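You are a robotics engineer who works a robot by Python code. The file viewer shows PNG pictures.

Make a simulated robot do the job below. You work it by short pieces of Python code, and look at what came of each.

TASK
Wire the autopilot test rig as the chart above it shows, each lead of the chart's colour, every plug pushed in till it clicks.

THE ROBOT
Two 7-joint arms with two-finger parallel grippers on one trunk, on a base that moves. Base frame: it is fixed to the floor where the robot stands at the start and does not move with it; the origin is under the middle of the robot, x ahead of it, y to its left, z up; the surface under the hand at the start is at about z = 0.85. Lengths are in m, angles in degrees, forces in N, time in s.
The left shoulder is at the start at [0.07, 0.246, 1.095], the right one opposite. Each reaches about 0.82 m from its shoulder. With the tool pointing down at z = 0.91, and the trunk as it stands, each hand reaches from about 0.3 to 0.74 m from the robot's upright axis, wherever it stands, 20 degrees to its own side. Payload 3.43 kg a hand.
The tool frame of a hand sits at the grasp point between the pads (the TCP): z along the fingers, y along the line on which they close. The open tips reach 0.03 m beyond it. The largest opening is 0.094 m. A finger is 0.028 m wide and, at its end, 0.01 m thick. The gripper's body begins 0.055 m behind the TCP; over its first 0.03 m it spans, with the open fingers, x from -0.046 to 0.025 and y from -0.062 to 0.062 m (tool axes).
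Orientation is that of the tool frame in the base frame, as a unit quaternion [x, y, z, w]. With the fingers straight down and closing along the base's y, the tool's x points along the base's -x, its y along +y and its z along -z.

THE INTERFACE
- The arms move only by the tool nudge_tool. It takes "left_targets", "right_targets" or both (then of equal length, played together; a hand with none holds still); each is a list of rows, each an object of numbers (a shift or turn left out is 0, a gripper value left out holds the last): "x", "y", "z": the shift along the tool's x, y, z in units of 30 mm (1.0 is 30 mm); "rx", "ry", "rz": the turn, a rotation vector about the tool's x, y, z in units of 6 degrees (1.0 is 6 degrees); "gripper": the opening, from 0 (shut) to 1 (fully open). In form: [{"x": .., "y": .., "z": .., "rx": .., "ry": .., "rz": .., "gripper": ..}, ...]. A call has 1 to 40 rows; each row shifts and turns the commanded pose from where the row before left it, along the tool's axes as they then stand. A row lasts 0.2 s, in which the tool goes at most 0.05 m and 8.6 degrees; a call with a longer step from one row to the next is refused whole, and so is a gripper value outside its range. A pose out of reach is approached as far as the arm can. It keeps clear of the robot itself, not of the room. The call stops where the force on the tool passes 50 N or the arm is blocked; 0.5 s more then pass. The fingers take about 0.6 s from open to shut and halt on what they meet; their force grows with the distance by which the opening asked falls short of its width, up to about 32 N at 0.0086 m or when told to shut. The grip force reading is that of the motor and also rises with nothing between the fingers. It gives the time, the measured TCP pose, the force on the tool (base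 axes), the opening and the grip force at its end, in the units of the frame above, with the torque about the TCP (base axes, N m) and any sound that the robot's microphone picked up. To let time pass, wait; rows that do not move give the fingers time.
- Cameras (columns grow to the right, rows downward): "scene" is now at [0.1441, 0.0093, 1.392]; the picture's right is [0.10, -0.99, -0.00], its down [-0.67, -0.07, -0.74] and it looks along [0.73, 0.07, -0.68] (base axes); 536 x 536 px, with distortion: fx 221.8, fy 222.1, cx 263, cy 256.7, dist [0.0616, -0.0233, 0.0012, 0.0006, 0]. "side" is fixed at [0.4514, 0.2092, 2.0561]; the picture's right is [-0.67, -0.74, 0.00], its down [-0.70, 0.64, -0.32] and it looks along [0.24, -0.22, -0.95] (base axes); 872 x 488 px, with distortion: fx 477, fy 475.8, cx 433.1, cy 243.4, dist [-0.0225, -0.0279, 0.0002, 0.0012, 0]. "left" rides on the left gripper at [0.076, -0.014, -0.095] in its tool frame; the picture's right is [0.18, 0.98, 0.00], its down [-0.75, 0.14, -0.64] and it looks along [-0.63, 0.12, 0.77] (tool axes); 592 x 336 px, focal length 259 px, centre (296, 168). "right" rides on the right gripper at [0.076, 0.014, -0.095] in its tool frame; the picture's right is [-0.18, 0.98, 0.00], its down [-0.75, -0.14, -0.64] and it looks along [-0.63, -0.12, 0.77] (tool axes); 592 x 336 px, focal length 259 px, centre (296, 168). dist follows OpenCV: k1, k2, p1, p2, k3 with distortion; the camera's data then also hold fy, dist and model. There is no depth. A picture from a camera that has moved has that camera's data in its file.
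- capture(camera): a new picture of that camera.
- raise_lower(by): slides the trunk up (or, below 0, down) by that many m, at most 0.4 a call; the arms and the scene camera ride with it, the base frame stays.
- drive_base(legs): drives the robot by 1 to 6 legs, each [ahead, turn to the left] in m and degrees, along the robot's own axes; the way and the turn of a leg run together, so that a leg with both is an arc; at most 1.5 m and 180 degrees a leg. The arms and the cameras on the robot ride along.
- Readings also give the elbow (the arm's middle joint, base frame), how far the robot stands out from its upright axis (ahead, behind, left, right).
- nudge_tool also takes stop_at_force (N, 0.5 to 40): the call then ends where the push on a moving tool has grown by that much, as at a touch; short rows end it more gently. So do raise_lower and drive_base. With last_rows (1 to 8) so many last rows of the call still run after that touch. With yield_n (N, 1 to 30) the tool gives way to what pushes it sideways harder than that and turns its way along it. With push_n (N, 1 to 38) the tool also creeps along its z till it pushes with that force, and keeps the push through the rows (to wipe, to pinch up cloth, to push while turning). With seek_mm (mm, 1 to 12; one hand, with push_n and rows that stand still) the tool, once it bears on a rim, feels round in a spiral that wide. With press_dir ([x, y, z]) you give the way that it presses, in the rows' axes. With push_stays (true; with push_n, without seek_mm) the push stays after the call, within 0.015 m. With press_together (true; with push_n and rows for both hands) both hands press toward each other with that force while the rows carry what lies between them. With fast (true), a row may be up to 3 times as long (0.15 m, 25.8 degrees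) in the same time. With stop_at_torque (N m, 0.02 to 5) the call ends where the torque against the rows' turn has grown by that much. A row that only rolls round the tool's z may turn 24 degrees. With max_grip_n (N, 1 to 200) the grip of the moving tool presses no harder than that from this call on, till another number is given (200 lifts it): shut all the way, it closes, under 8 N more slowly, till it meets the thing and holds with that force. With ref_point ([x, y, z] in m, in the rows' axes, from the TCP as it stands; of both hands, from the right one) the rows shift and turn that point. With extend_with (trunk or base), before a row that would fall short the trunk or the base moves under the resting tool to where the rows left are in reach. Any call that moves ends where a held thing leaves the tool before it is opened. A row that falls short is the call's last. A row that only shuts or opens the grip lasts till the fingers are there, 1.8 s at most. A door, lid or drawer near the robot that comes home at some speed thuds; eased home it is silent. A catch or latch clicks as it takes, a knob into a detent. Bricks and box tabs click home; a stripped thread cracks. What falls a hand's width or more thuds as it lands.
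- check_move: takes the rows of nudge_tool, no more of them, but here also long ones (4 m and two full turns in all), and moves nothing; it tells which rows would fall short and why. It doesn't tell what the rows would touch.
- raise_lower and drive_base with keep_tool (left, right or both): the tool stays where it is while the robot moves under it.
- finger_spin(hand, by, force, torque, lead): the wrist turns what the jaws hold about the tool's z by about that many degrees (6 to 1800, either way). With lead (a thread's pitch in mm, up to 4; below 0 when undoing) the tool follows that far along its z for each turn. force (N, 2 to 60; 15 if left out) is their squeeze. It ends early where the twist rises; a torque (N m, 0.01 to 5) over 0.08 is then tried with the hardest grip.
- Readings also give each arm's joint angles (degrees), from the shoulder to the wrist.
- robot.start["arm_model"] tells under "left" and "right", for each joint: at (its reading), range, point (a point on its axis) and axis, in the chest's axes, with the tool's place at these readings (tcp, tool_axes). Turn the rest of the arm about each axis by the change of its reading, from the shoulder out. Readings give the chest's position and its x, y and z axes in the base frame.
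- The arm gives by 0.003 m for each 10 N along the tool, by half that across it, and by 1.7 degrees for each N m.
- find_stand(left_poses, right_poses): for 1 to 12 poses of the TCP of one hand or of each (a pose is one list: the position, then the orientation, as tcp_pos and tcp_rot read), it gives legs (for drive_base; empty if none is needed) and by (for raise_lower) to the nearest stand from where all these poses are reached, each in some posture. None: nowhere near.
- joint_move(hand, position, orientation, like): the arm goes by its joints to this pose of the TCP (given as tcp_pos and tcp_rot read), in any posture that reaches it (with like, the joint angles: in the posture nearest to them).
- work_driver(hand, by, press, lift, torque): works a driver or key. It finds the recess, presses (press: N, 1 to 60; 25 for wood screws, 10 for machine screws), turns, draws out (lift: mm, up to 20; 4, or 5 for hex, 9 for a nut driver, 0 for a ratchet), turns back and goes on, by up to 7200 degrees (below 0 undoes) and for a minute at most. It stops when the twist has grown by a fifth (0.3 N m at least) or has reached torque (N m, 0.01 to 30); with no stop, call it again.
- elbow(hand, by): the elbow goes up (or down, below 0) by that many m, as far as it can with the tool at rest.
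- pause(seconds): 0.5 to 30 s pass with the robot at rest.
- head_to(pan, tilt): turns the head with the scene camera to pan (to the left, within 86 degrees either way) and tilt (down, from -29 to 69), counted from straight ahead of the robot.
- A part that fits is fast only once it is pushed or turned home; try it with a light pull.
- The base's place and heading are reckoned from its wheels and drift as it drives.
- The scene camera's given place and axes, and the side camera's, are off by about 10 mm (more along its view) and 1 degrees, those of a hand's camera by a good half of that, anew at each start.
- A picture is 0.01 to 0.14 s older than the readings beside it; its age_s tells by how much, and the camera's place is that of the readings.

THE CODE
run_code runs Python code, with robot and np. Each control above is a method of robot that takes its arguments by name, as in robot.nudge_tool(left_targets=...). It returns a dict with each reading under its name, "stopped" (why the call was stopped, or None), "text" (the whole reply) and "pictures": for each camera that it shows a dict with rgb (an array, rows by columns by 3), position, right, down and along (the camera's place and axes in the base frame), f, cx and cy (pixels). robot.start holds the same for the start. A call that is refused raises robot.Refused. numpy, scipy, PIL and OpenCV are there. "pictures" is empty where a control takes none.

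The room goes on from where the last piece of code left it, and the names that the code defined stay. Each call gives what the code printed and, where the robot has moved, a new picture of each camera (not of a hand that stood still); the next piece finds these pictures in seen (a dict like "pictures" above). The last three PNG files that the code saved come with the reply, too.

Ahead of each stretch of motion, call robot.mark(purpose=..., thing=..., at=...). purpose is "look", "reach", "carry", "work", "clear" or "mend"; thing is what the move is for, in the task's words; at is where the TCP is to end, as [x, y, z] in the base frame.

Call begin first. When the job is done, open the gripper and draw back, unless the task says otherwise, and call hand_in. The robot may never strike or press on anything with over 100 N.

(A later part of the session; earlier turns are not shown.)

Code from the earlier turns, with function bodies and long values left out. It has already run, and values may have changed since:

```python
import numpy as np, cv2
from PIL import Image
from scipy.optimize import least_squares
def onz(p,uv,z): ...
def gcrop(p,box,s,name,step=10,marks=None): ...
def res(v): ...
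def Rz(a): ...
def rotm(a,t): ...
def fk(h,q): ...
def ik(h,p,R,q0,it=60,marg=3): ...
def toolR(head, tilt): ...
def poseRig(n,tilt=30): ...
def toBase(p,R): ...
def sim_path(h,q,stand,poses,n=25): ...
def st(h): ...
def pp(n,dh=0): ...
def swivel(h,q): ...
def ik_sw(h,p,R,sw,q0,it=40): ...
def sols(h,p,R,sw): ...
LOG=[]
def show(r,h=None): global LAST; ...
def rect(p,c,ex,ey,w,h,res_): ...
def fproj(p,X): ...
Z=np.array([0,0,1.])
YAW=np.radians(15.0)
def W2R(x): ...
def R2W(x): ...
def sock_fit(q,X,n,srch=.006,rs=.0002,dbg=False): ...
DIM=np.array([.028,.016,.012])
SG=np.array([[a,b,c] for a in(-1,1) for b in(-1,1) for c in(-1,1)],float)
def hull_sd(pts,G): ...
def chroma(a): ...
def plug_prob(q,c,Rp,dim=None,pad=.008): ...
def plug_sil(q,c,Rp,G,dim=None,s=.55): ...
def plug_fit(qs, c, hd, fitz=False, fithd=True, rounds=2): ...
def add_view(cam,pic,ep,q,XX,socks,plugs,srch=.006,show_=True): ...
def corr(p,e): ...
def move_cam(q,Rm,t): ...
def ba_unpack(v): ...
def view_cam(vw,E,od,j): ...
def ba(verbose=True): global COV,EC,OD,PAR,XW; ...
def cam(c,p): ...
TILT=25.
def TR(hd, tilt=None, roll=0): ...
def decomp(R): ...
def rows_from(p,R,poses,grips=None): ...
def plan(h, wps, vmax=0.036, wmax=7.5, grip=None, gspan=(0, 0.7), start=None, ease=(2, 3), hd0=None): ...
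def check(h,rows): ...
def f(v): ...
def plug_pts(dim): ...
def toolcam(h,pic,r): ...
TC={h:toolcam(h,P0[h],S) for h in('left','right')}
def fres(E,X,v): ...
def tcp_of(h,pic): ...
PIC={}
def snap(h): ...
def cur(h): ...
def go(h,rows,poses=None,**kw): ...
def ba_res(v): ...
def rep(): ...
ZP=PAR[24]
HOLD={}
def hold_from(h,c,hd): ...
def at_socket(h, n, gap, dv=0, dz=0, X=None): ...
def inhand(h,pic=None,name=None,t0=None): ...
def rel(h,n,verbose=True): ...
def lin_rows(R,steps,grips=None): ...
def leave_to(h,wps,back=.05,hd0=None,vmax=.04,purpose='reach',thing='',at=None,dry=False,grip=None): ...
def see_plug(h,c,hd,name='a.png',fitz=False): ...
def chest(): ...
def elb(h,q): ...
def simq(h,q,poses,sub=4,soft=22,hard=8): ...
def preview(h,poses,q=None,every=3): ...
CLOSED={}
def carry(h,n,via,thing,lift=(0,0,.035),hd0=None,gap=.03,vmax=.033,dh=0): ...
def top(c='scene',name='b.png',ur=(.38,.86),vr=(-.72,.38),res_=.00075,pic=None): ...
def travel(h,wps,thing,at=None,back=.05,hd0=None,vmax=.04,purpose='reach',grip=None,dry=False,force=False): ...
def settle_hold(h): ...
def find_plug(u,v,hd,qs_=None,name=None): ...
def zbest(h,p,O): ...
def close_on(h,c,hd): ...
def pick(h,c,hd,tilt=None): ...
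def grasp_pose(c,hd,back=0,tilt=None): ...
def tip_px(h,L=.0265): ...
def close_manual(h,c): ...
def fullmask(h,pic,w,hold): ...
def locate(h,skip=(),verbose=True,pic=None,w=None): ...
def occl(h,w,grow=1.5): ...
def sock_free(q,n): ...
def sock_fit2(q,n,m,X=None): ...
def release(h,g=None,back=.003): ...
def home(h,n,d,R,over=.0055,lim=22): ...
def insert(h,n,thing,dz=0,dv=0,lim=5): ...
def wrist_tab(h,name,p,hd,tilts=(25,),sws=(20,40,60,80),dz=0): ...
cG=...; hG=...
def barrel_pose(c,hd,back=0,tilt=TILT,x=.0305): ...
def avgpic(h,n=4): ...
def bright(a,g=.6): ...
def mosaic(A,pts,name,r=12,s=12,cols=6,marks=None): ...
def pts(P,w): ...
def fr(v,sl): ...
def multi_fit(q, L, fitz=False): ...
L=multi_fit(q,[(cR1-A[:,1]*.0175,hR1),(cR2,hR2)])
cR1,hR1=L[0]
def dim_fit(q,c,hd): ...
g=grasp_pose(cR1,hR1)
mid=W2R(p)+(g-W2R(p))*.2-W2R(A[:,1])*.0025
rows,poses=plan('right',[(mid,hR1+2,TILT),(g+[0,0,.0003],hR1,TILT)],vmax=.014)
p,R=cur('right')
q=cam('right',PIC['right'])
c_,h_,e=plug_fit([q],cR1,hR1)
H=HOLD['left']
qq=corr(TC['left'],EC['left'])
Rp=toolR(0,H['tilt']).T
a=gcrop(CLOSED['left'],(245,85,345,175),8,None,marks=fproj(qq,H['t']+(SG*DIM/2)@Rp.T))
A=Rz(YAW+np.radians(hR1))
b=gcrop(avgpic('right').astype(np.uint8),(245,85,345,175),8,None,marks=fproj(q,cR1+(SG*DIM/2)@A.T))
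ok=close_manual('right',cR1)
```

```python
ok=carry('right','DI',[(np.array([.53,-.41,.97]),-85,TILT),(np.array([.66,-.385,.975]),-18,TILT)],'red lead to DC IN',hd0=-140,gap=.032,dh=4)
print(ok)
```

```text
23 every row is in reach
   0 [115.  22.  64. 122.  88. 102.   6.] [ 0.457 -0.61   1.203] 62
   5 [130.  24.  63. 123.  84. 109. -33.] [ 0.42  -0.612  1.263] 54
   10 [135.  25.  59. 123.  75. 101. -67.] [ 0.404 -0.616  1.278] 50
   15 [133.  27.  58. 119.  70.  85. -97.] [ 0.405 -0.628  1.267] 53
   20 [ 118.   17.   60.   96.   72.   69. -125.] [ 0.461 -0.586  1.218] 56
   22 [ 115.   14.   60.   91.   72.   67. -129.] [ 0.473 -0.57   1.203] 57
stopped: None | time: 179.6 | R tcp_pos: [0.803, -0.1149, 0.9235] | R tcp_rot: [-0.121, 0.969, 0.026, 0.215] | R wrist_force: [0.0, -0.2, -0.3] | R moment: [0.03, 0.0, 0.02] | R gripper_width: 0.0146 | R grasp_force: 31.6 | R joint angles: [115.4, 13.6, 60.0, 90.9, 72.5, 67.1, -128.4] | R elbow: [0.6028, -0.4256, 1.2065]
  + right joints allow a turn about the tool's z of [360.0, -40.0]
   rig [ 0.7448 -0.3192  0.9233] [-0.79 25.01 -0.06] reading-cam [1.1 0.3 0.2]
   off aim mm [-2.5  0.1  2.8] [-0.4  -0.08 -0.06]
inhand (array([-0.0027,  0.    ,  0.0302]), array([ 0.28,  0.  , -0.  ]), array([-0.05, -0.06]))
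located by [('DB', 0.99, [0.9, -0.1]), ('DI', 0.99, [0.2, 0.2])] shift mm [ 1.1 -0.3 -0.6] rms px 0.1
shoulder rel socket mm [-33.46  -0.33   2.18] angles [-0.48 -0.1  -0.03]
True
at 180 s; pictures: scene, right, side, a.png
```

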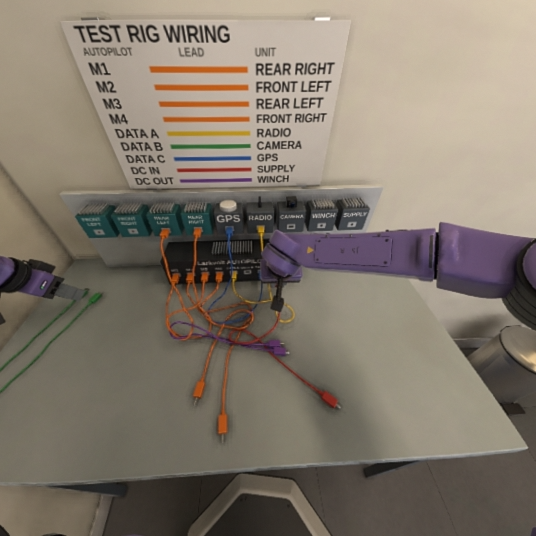

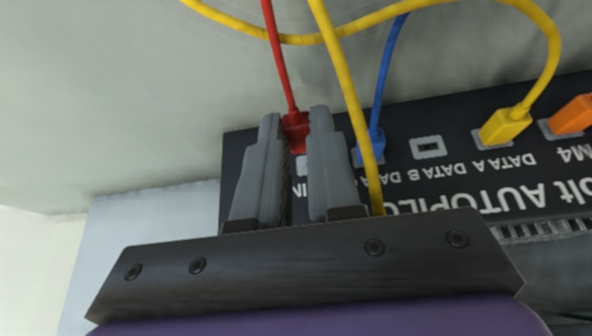

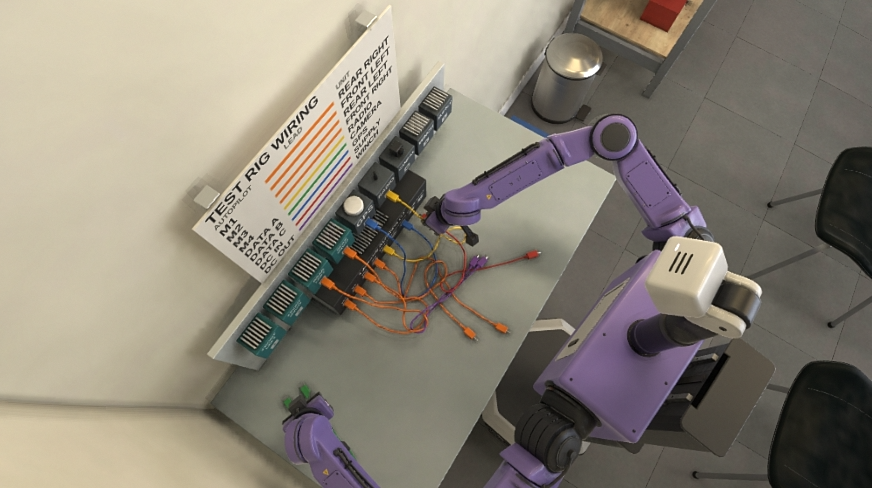

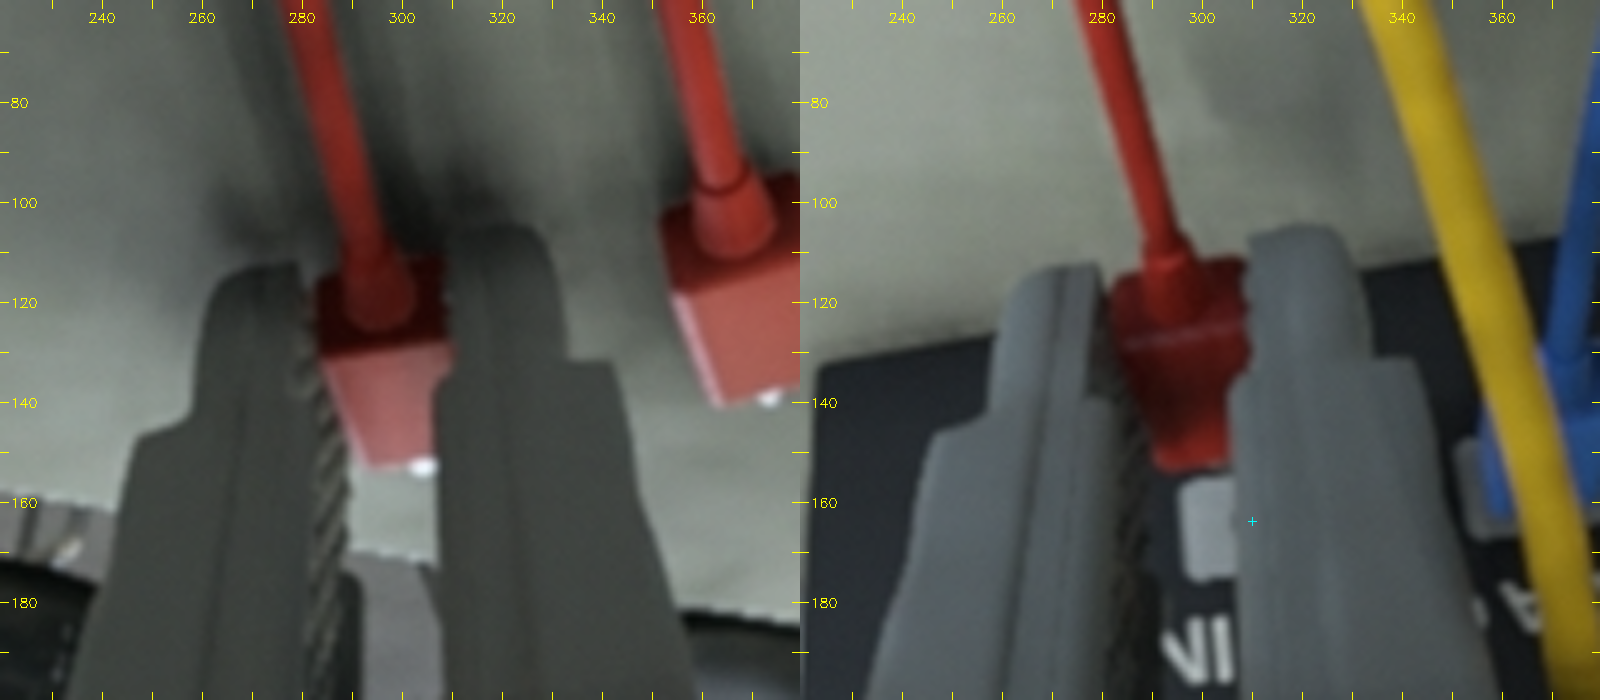

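```python
settle_hold('right'); ok=insert('right','DI','red lead into DC IN')
```

```text
stopped: stopped in row 9 (right hand): the force on the tool changed by as much as was asked; the commanded pose now lies on the row's line, as far along as the tool got | time: 182.2 | R tcp_pos: [0.8288, -0.1086, 0.9211] | R tcp_rot: [-0.125, 0.968, 0.027, 0.216] | R wrist_force: [-0.4, -0.7, -0.1] | R moment: [-0.03, 0.02, 0.04] | R gripper_width: 0.0146 | R grasp_force: 32.6 | R joint angles: [112.9, 11.2, 60.4, 83.5, 74.4, 66.7, -133.6] | R elbow: [0.6061, -0.414, 1.1956]
  + right joints allow a turn about the tool's z of [360.0, -40.0]
  + stopped in row 9 (right hand) the force on the tool changed by as much as was asked; the commanded pose now lies on the row's line, as far along as the tool got
   rig [ 0.7705 -0.319   0.9222] [-0.37 25.01 -0.09] reading-cam [ 2.  -0.4 -1.1]
located by [('DB', 0.99, [1.0, 0.1]), ('DO', 0.99, [-0.7, 0.3])] shift mm [ 1.9 -0.1 -1.3] rms px 0.06
shoulder rel socket mm [-6.82  0.32  0.3 ] angles [-0.02 -0.08 -0.06]
inhand (array([-0.0021,  0.    ,  0.03  ]), array([-0.44,  0.  , -0.  ]), array([0.16, 0.17]))
stopped: None | time: 184.2 | R tcp_pos: [0.8337, -0.1067, 0.9219] | R tcp_rot: [-0.124, 0.97, 0.025, 0.209] | R wrist_force: [-13.5, -5.3, 1.0] | R moment: [-0.16, 0.32, -0.01] | R gripper_width: 0.0146 | R grasp_force: 31.6 | R joint angles: [111.8, 9.9, 60.6, 79.9, 76.0, 67.5, -136.7] | R elbow: [0.6058, -0.4075, 1.1878]
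  + right joints allow a turn about the tool's z of [360.0, -30.0]
  + heard snap
   rig [ 0.7782 -0.3189  0.9215] [-0.39 24.24 -0.27] reading-cam [-0.5  0.1  0.4]
located by [('DB', 0.99, [0.8, -0.9]), ('DO', 0.99, [-0.2, -0.3])] shift mm [ 1.1 -0.2 -0.1] rms px 0.09
shoulder rel socket mm [-0.32  0.27  0.66] angles [-0.11 -0.84 -0.16]
inhand (array([-0.0022,  0.    ,  0.03  ]), array([-0.39,  0.  ,  0.  ]), array([0.1 , 0.13]))
CLICKED
at 184 s; pictures: scene, right, side, a.png
```

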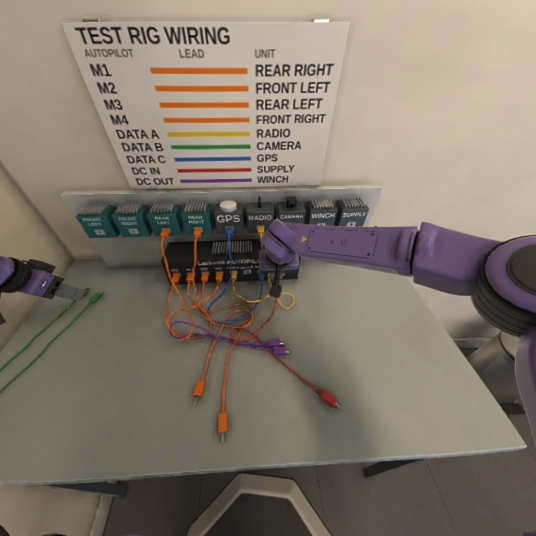

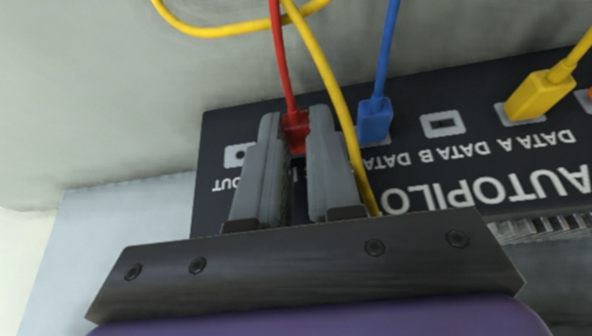

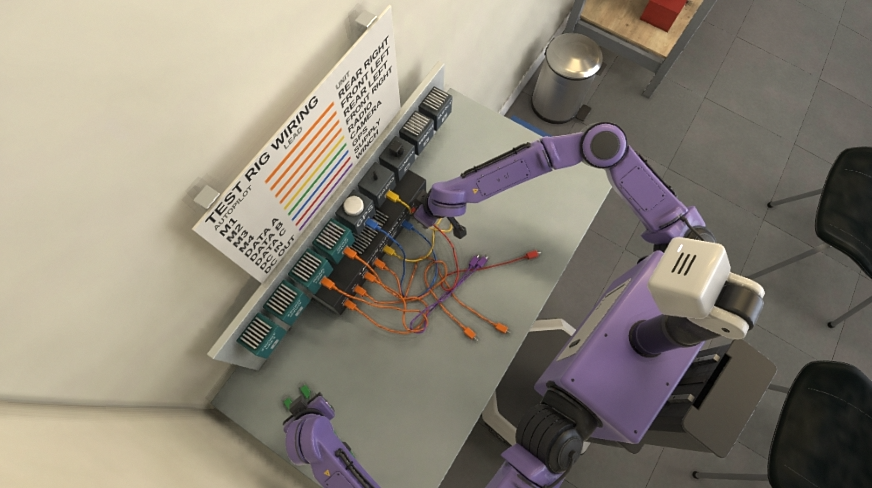

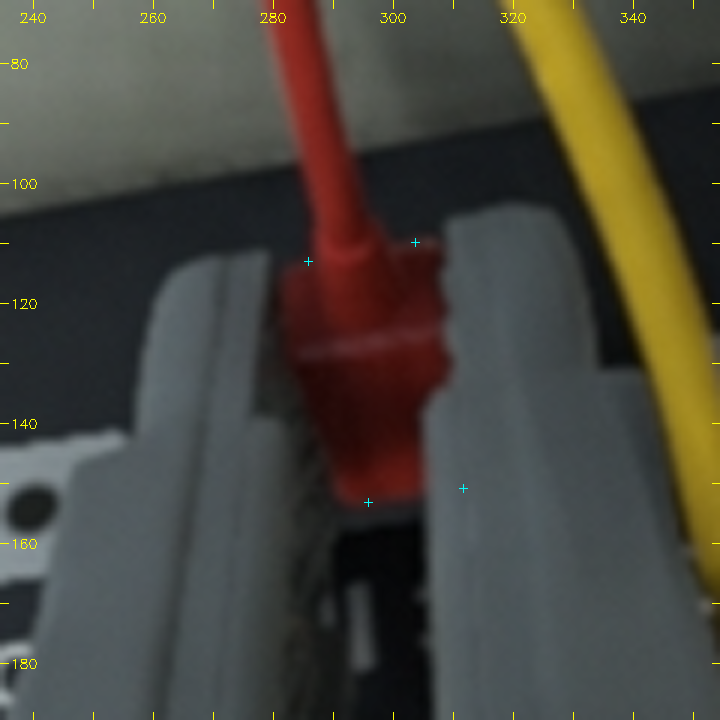

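```python
release('right')
qs=top(ur=(.42,.84),vr=(-.56,.02),res_=.0004); qd=top('side','c.png',ur=(.42,.84),vr=(-.56,.02),res_=.0004)
```

```text
stopped: None | time: 184.9 | R tcp_pos: [0.8399, -0.1069, 0.9196] | R tcp_rot: [-0.128, 0.967, 0.031, 0.217] | R wrist_force: [-0.2, -0.7, 0.0] | R moment: [-0.03, -0.02, 0.06] | R gripper_width: 0.0296 | R grasp_force: 0.0 | R joint angles: [111.8, 10.6, 60.6, 80.7, 75.1, 66.1, -135.7] | R elbow: [0.6117, -0.4136, 1.1907]
  + right joints allow a turn about the tool's z of [360.0, -30.0]
at 185 s; pictures: scene, right, side, b.png, c.png
```

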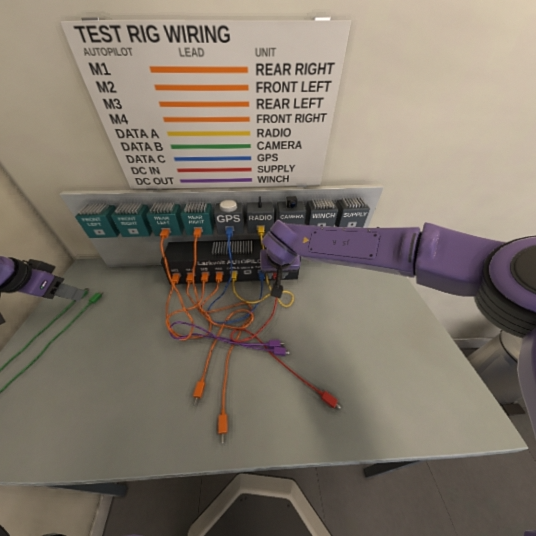

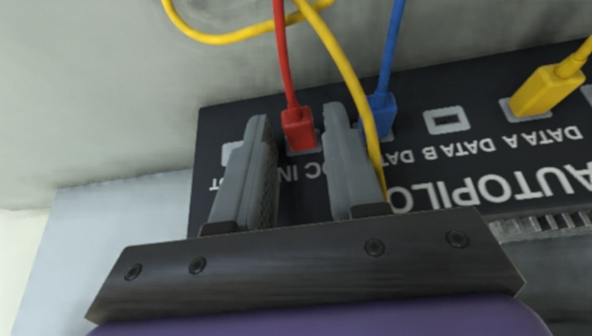

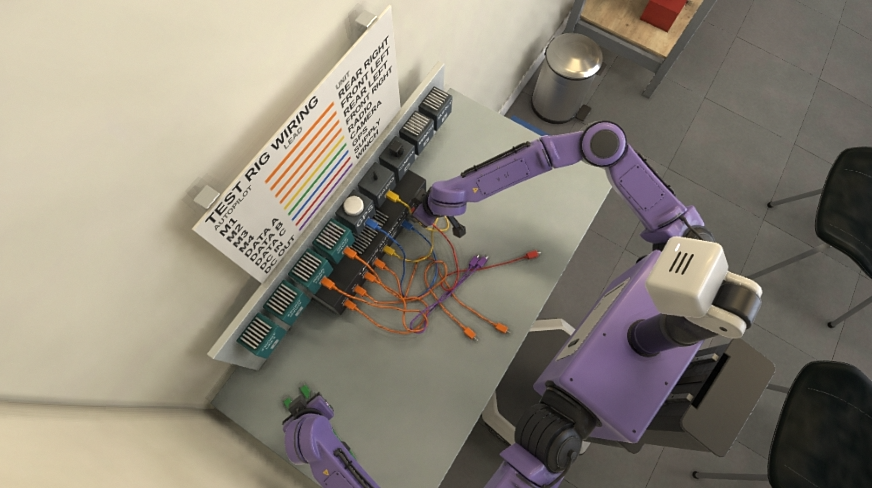

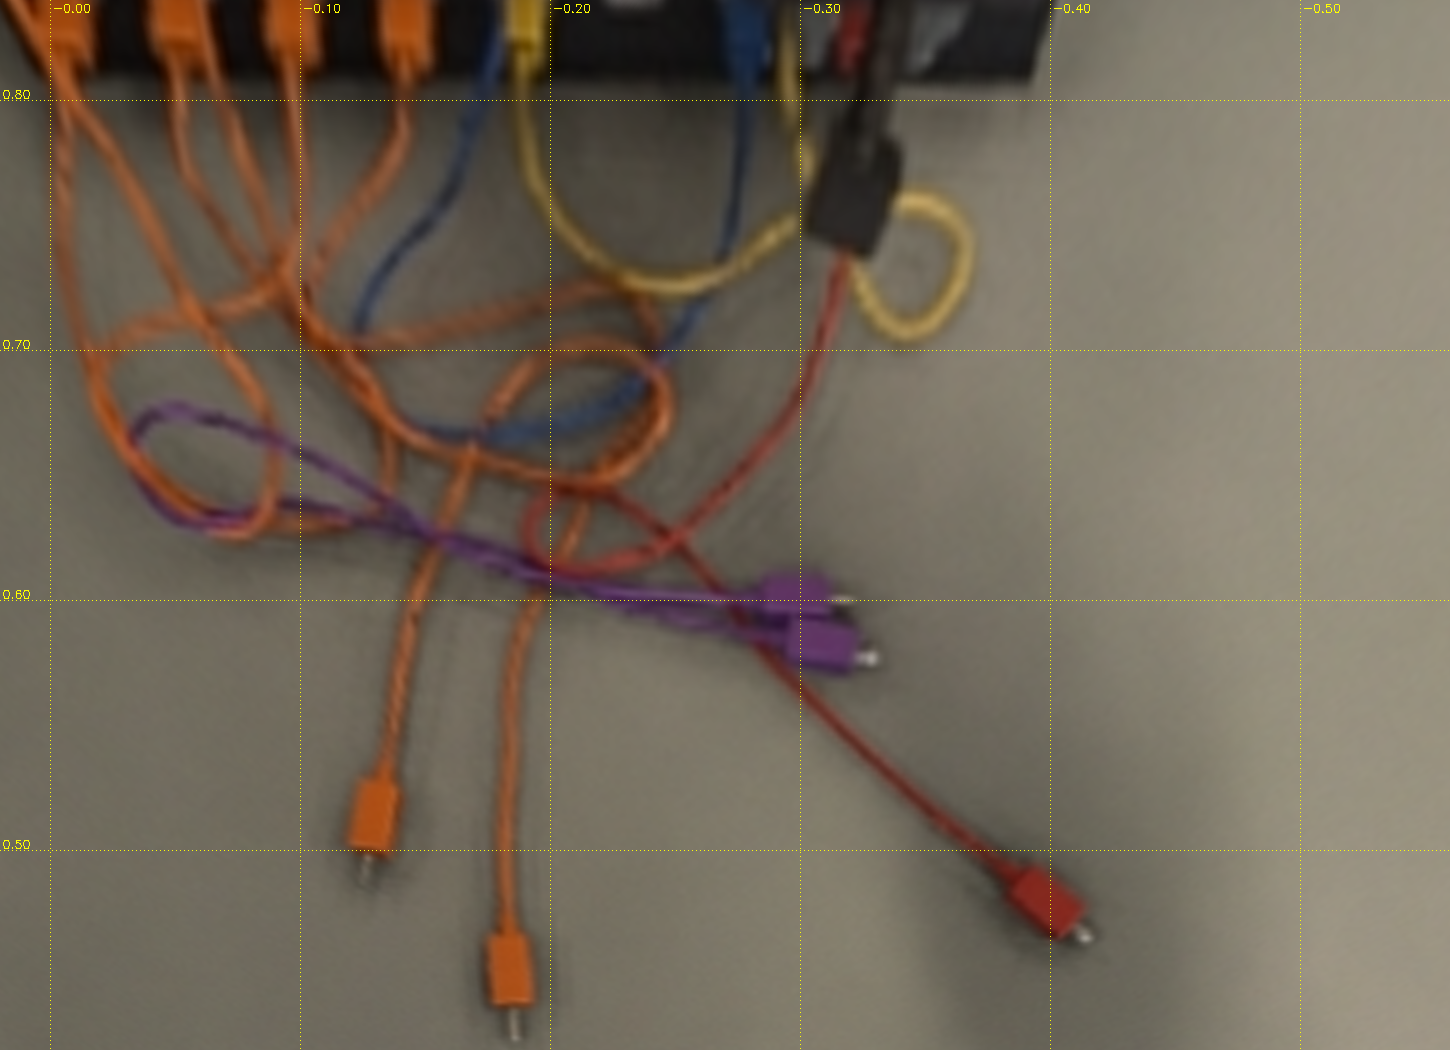

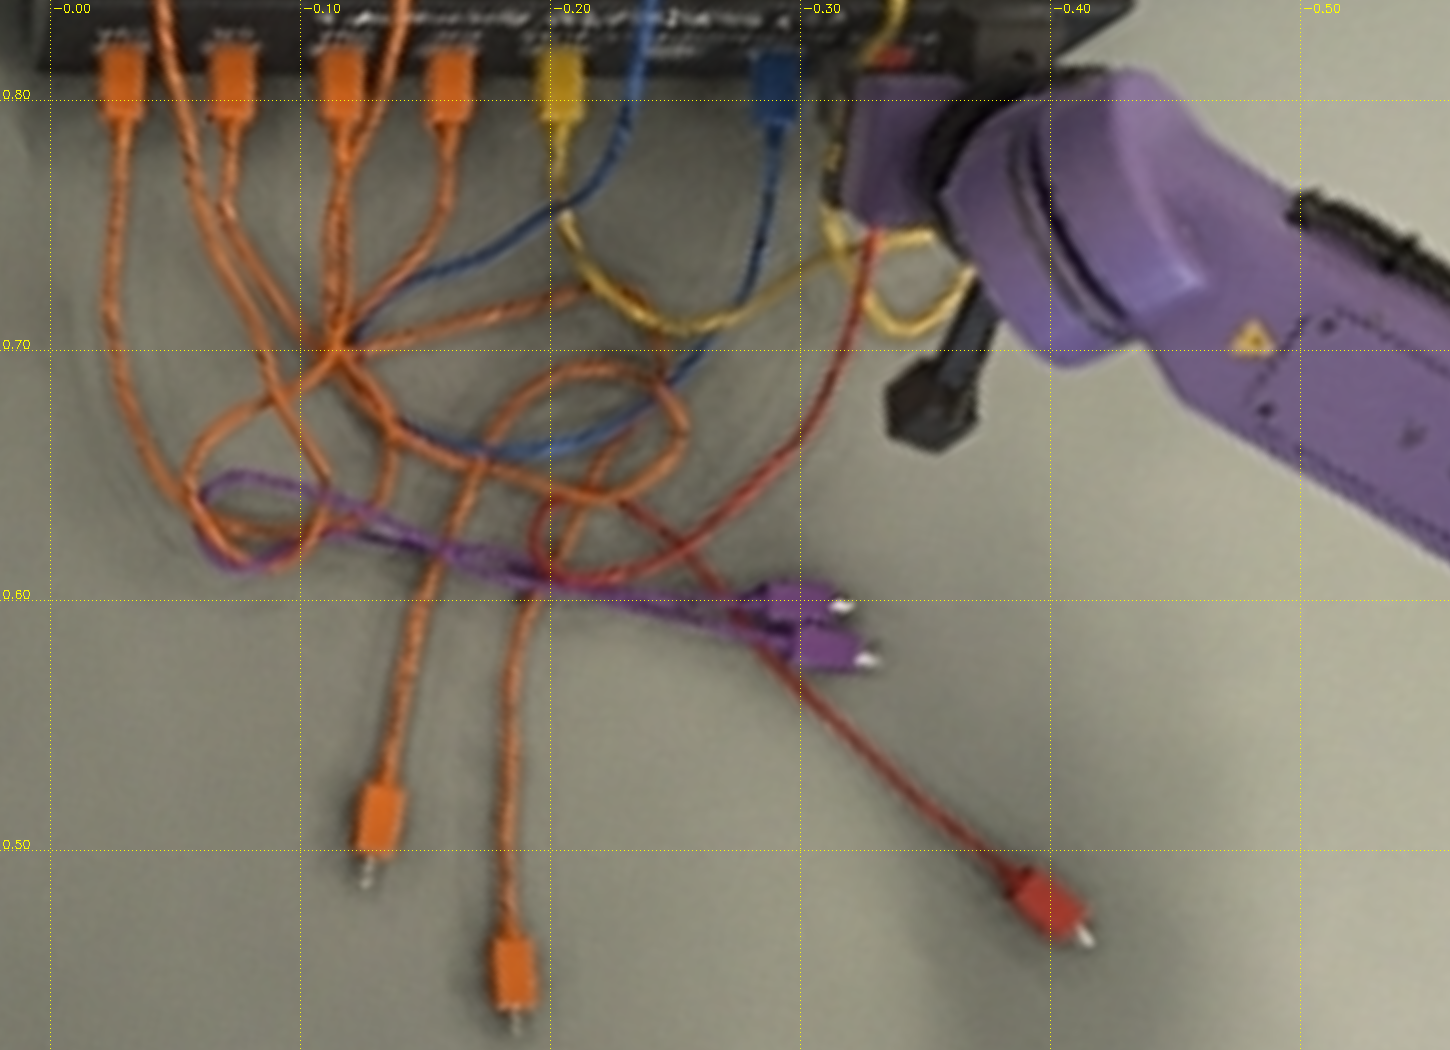

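```python
cPn=R2W([.5815,-.3085,ZP]); hPn=-100; cPf=R2W([.601,-.298,ZP]); hPf=-93
wps=[(np.array([.68,-.345,.995]),-38,TILT),(barrel_pose(cPn,hPn,.055,x=.032),hPn,TILT)]
r=travel('right',wps,'purple lead plug',at=R2W(barrel_pose(cPn,hPn,0)),hd0=0,grip=.15)
q=cam('right',PIC['right']); L=multi_fit(q,[(cPn,hPn),(cPf,hPf)])
gcrop(PIC['right'],(220,0,390,130),7,'a.png',marks=np.vstack([fproj(q,c_+(SG*DIM/2)@Rz(YAW+np.radians(h_)).T) for c_,h_ in L]));
```

```text
17 every row is in reach
   0 [ 114.   12.   61.   83.   76.   67. -136.] [ 0.478 -0.558  1.2  ] 57
   5 [ 128.   15.   61.   98.   75.   84. -108.] [ 0.441 -0.568  1.262] 51
   10 [130.   9.  61. 100.  79. 100. -77.] [ 0.442 -0.538  1.273] 46
   15 [123.   2.  62.  97.  84. 107. -45.] [ 0.466 -0.509  1.243] 49
   16 [122.   2.  62.  96.  84. 108. -43.] [ 0.469 -0.507  1.239] 49
stopped: None | time: 188.7 | R tcp_pos: [0.642, -0.1429, 0.9355] | R tcp_rot: [0.661, 0.718, -0.147, 0.16] | R wrist_force: [-0.9, 0.3, 0.7] | R moment: [0.0, 0.0, 0.02] | R gripper_width: 0.0146 | R grasp_force: 0.0 | R joint angles: [122.1, 1.6, 62.1, 95.9, 84.1, 108.1, -43.2] | R elbow: [0.584, -0.366, 1.2386]
  + right joints allow a turn about the tool's z of [220.0, -130.0]
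   rig [ 0.5812 -0.3054  0.9368] [-100.3    25.17    0.1 ] reading-cam [ 2.   1.2 -1.3]
   off aim mm [-1.  -0.7  2.2] [-0.3   0.17  0.1 ]
[(array([ 0.5804, -0.3072,  0.8564]), np.float64(-100.6)), (array([ 0.5984, -0.2981,  0.8564]), np.float64(-91.1))] err 0.138
at 189 s; pictures: scene, right, side, a.png
```

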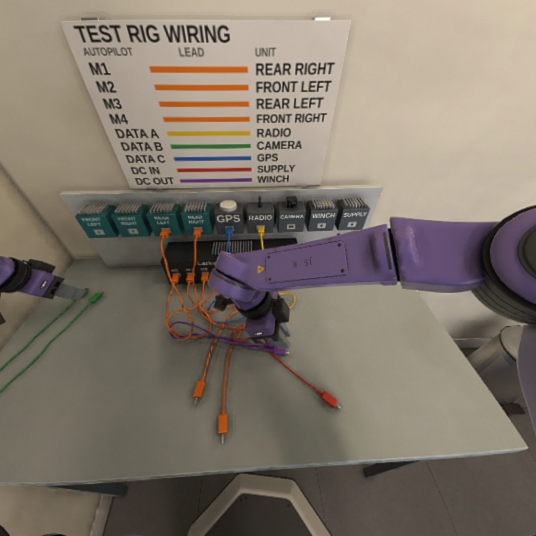

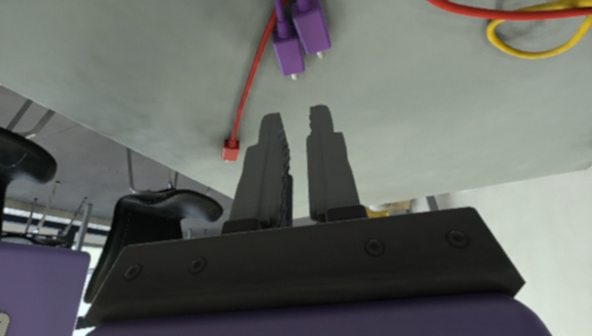

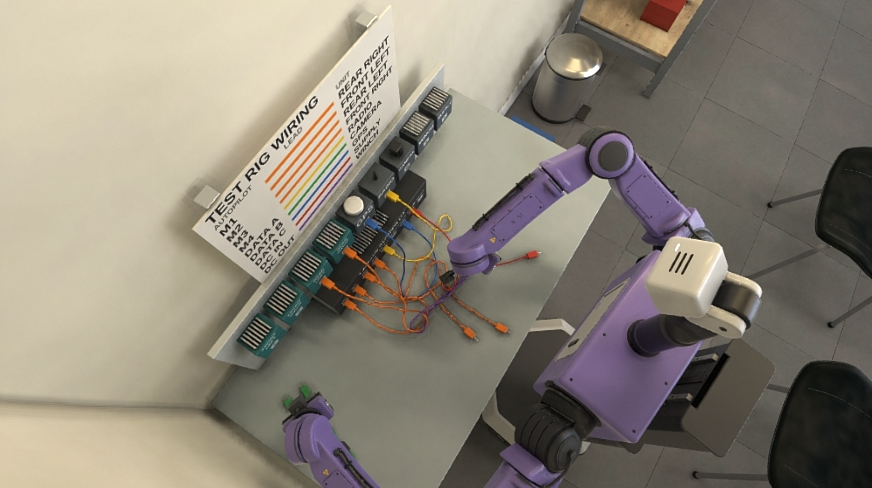

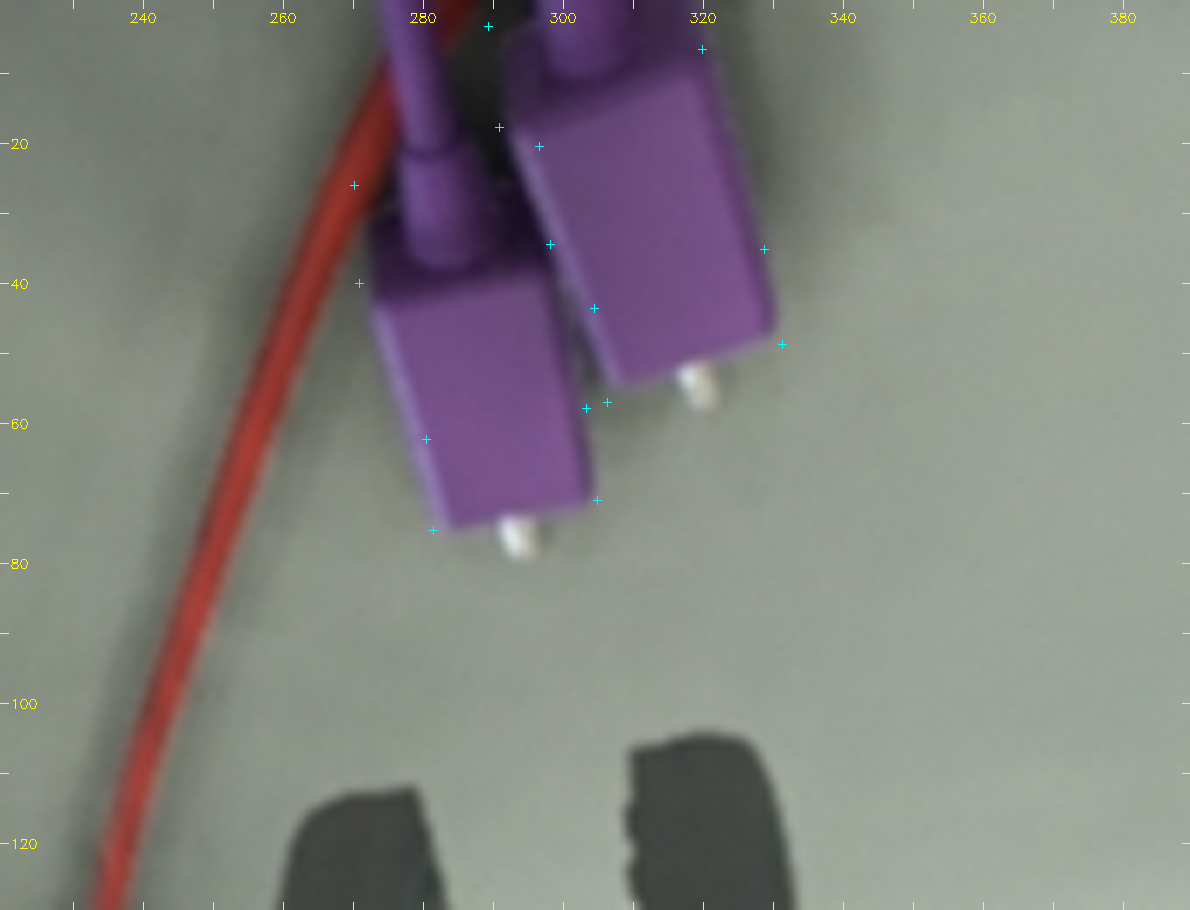

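```python
(cPn,hPn),(cPf,hPf)=L
RS=np.array([onz(q,uv,.8527) for uv in [(286,0),(270,22),(258,52),(246,88),(235,128)]]); print(np.array([W2R(x) for x in RS]).round(4))
print('red strand in Pf frame',((RS-cPf)@Rz(YAW+np.radians(hPf))*1000).round(1))
robot.mark(purpose='mend',thing='purple lead plug lying against its neighbour',at=list(R2W(barrel_pose(cPn,hPn,0,x=.032))))
rows,poses=plan('right',[(barrel_pose(cPn,hPn,0,x=.0325)+[0,0,.0008],hPn,TILT)],vmax=.02)
r=go('right',rows,poses)
p,R=cur('right'); q=cam('right',PIC['right']); L=multi_fit(q,[(cPn,hPn),(cPf,hPf)])
A=Rz(YAW+np.radians(L[0][1])); print('tips in plug frame',(p+.03*R[:,2]-L[0][0])@A*1000)
gcrop(PIC['right'],(220,20,380,160),6,'a.png',marks=np.vstack([fproj(q,c_+(SG*DIM/2)@Rz(YAW+np.radians(h_)).T) for c_,h_ in L]));
```

```text
[[ 0.5901 -0.2802  0.8527]
 [ 0.5768 -0.2882  0.8527]
 [ 0.5608 -0.3039  0.8527]
 [ 0.5373 -0.3293  0.8527]
 [ 0.5014 -0.3711  0.8527]]
red strand in Pf frame [[-17.8  -8.6  -3.7]
 [ -9.5 -21.7  -3.7]
 [  6.4 -37.4  -3.7]
 [ 32.3 -60.5  -3.7]
 [ 74.8 -95.7  -3.7]]
stopped: None | time: 190.3 | R tcp_pos: [0.6439, -0.164, 0.8939] | R tcp_rot: [0.667, 0.714, -0.142, 0.159] | R wrist_force: [1.0, -6.2, 25.9] | R moment: [-0.2, -0.06, -0.02] | R gripper_width: 0.0146 | R grasp_force: 0.0 | R joint angles: [117.7, 4.3, 59.4, 99.5, 81.2, 102.6, -37.8] | R elbow: [0.5944, -0.3824, 1.219]
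  + right joints allow a turn about the tool's z of [240.0, -130.0]
   rig [ 0.5769 -0.3257  0.8935] [-100.8    24.66    0.43] reading-cam [2.6 0.6 0.4]
   off aim mm [0.1 1.  7.9] [-0.16 -0.34  0.43]
[(array([ 0.5791, -0.3109,  0.8564]), np.float64(-98.7)), (array([ 0.5981, -0.3   ,  0.8564]), np.float64(-89.4))] err 0.237
tips in plug frame [27.4887 -0.2315  9.8125]
at 190 s; pictures: scene, right, side, a.png
```

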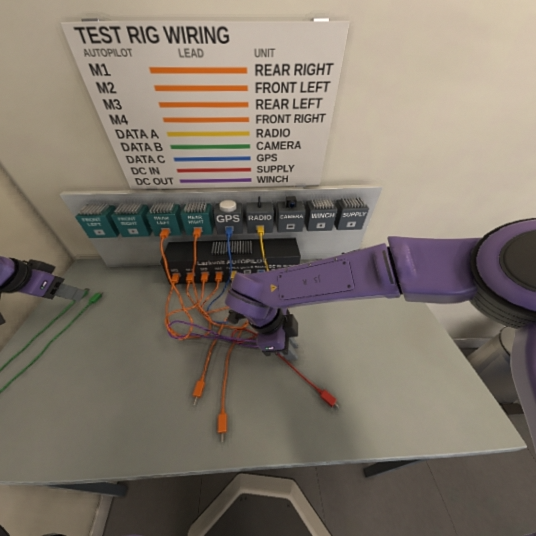

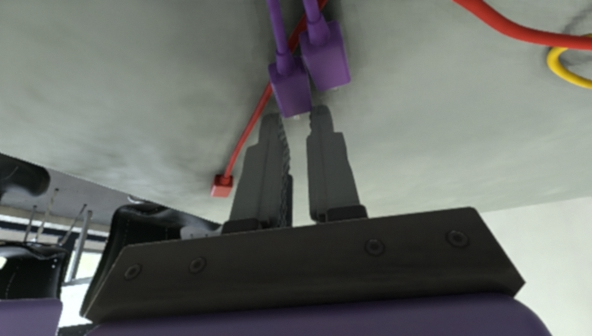

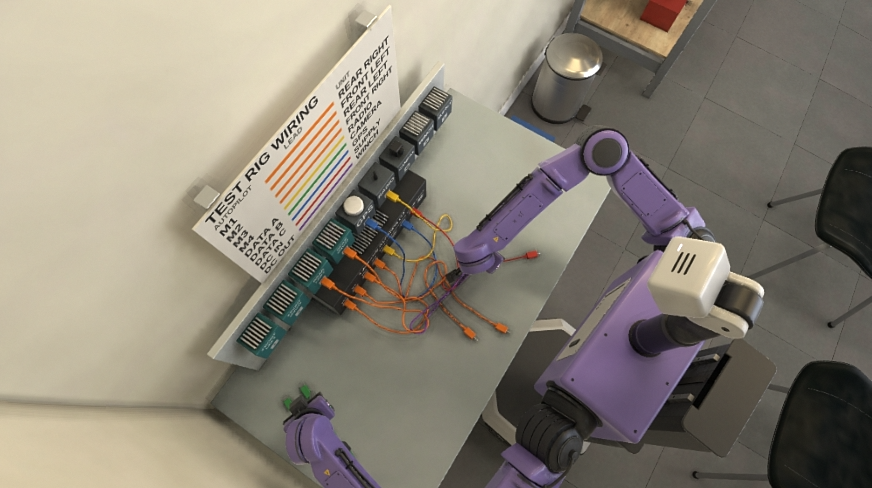

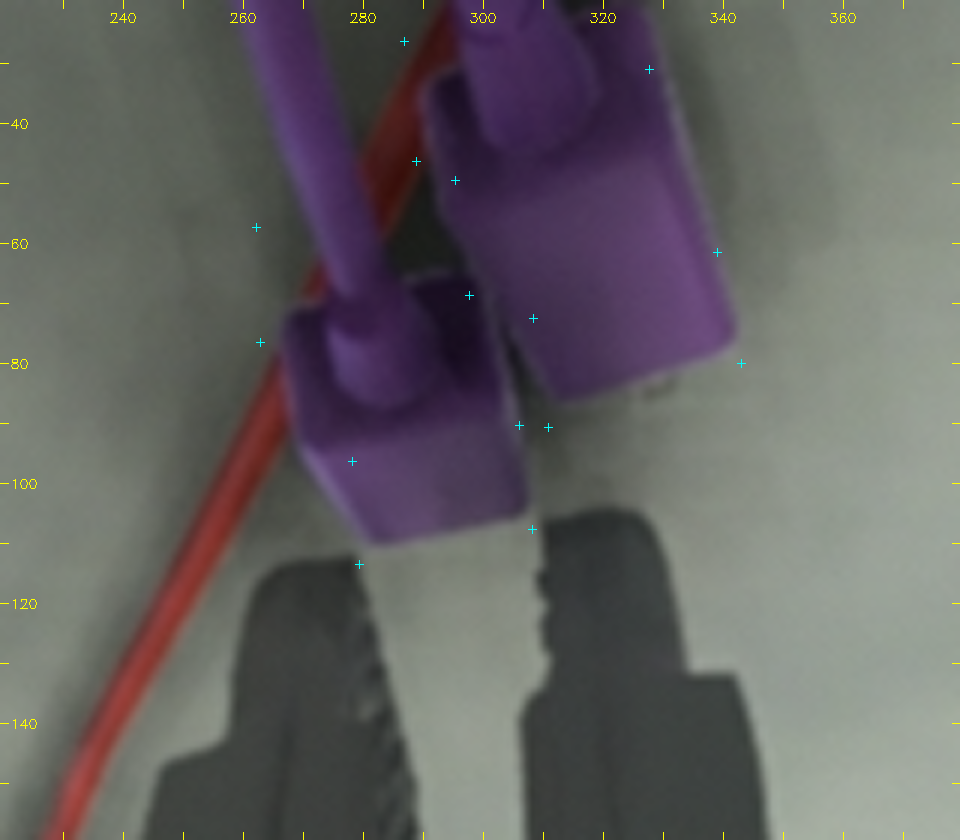

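```python
p,R=cur('right'); A=Rz(YAW+np.radians(hPn))
robot.mark(purpose='mend',thing='purple lead plug: fingertips landed on its front edge',at=list(p+A[:,0]*.007+Z*.003))
r=go('right',rows_from(p,R,[(p+Z*.006,R),(p+Z*.011+A[:,0]*.001,R),(p+Z*.011+A[:,0]*.005,R)]))
p,R=cur('right'); q=cam('right',PIC['right']); L=multi_fit(q,[(cPn,hPn),(cPf,hPf)])
A=Rz(YAW+np.radians(L[0][1])); print('tips in plug frame',(p+.03*R[:,2]-L[0][0])@A*1000)
gcrop(PIC['right'],(220,10,380,150),6,'a.png',marks=np.vstack([fproj(q,c_+(SG*DIM/2)@Rz(YAW+np.radians(h_)).T) for c_,h_ in L]));
```

```text
stopped: None | time: 191.6 | R tcp_pos: [0.6431, -0.1696, 0.8938] | R tcp_rot: [0.663, 0.717, -0.145, 0.157] | R wrist_force: [0.7, 0.8, -0.2] | R moment: [0.01, -0.02, -0.02] | R gripper_width: 0.0146 | R grasp_force: 0.1 | R joint angles: [118.1, 5.4, 59.2, 100.6, 81.3, 102.5, -38.3] | R elbow: [0.5972, -0.3852, 1.2223]
  + right joints allow a turn about the tool's z of [240.0, -130.0]
   rig [ 0.5774 -0.3299  0.8952] [-100.63   24.62    0.03] reading-cam [-0.1 -0.4 -1.4]
[(array([ 0.5807, -0.3065,  0.8564]), np.float64(-106.0)), (array([ 0.6018, -0.2972,  0.8564]), np.float64(-92.7))] err 0.153
tips in plug frame [35.8606  4.4413 11.522 ]
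at 192 s; pictures: scene, right, side, a.png
```

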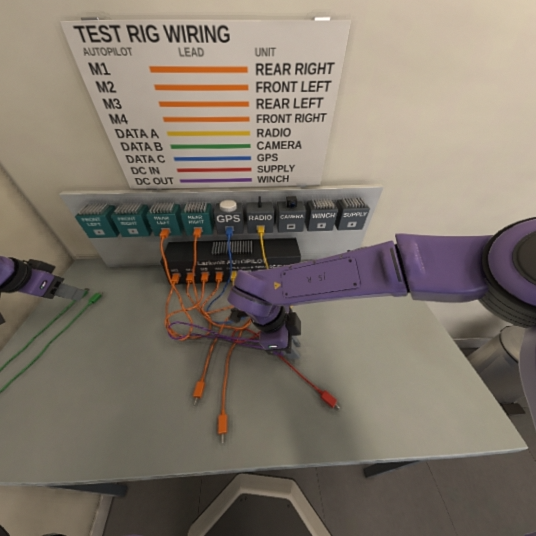

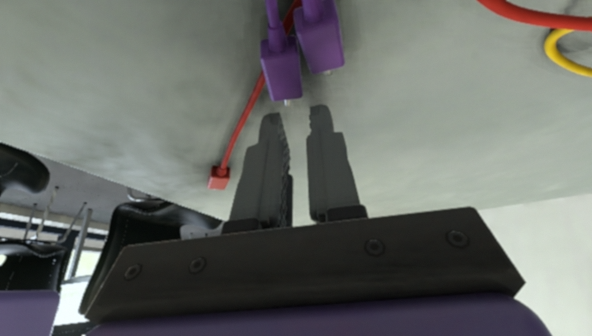

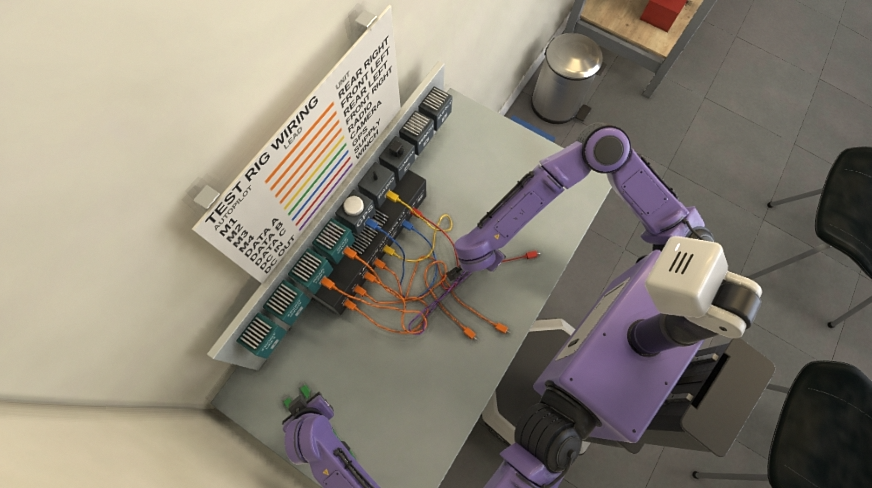

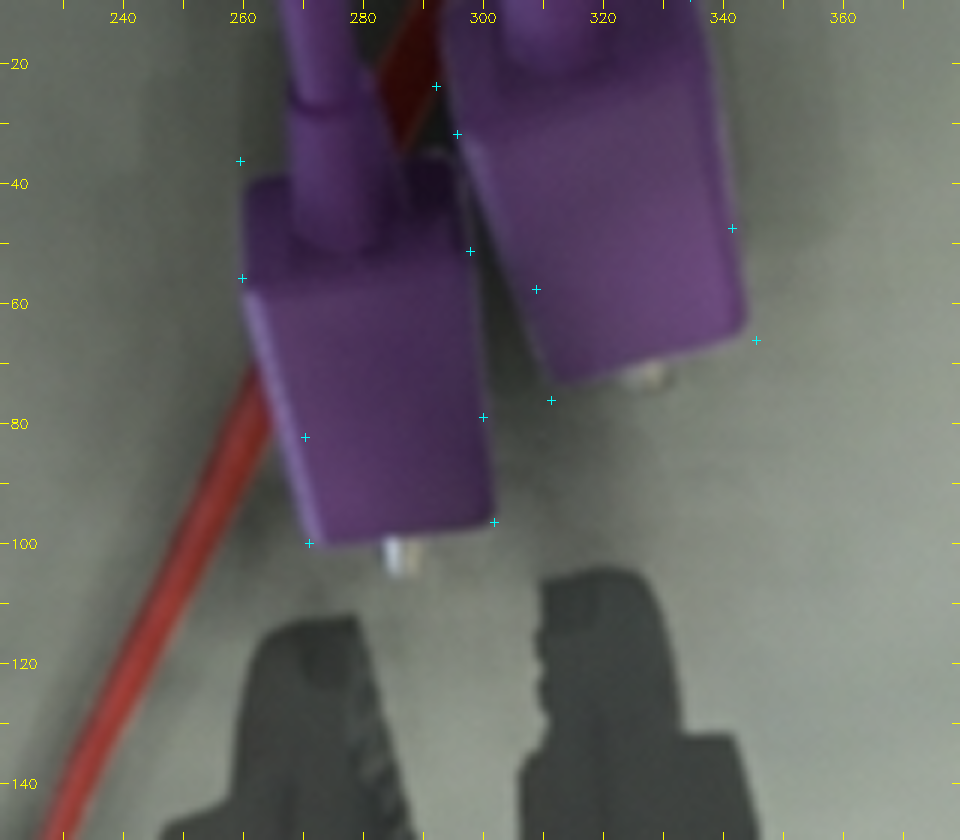

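```python
(cPn,hPn),(cPf,hPf)=L; hPn=-105
rows,poses=plan('right',[(barrel_pose(cPn,hPn,0,x=.035)+[0,0,.003],hPn+1,TILT),(barrel_pose(cPn,hPn,0,x=.032)+[0,0,.0003],hPn,TILT)],vmax=.005)
r=go('right',rows,poses,stop_at_force=5)
p,R=cur('right'); q=cam('right',PIC['right']); L=multi_fit(q,[(cPn,hPn),(cPf,hPf)])
A=Rz(YAW+np.radians(L[0][1])); print('tips in plug frame',(p+.03*R[:,2]-L[0][0])@A*1000)
gcrop(PIC['right'],(220,30,380,170),6,'a.png',marks=np.vstack([fproj(q,c_+(SG*DIM/2)@Rz(YAW+np.radians(h_)).T) for c_,h_ in L]));
```

```text
stopped: stopped in row 5 (right hand): the force on the tool changed by as much as was asked; the commanded pose now lies on the row's line, as far along as the tool got | time: 193.3 | R tcp_pos: [0.6408, -0.1647, 0.8872] | R tcp_rot: [0.688, 0.692, -0.158, 0.154] | R wrist_force: [-0.1, -0.8, 2.0] | R moment: [-0.06, 0.01, 0.04] | R gripper_width: 0.0146 | R grasp_force: 0.1 | R joint angles: [116.4, 4.0, 59.0, 98.5, 82.1, 103.5, -35.3] | R elbow: [0.5986, -0.3786, 1.2116]
  + right joints allow a turn about the tool's z of [210.0, -130.0]
  + stopped in row 5 (right hand) the force on the tool changed by as much as was asked; the commanded pose now lies on the row's line, as far along as the tool got
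   rig [ 0.5737 -0.3254  0.886 ] [-104.89   25.44   -0.39] reading-cam [2.7 0.5 1.2]
   off aim mm [-2.  -0.3  1. ] [ 0.11  0.44 -0.39]
[(array([ 0.5794, -0.3064,  0.8564]), np.float64(-106.0)), (array([ 0.6006, -0.2973,  0.8564]), np.float64(-93.9))] err 0.182
tips in plug frame [32.7853 -0.2106  2.5704]
at 193 s; pictures: scene, right, side, a.png
```

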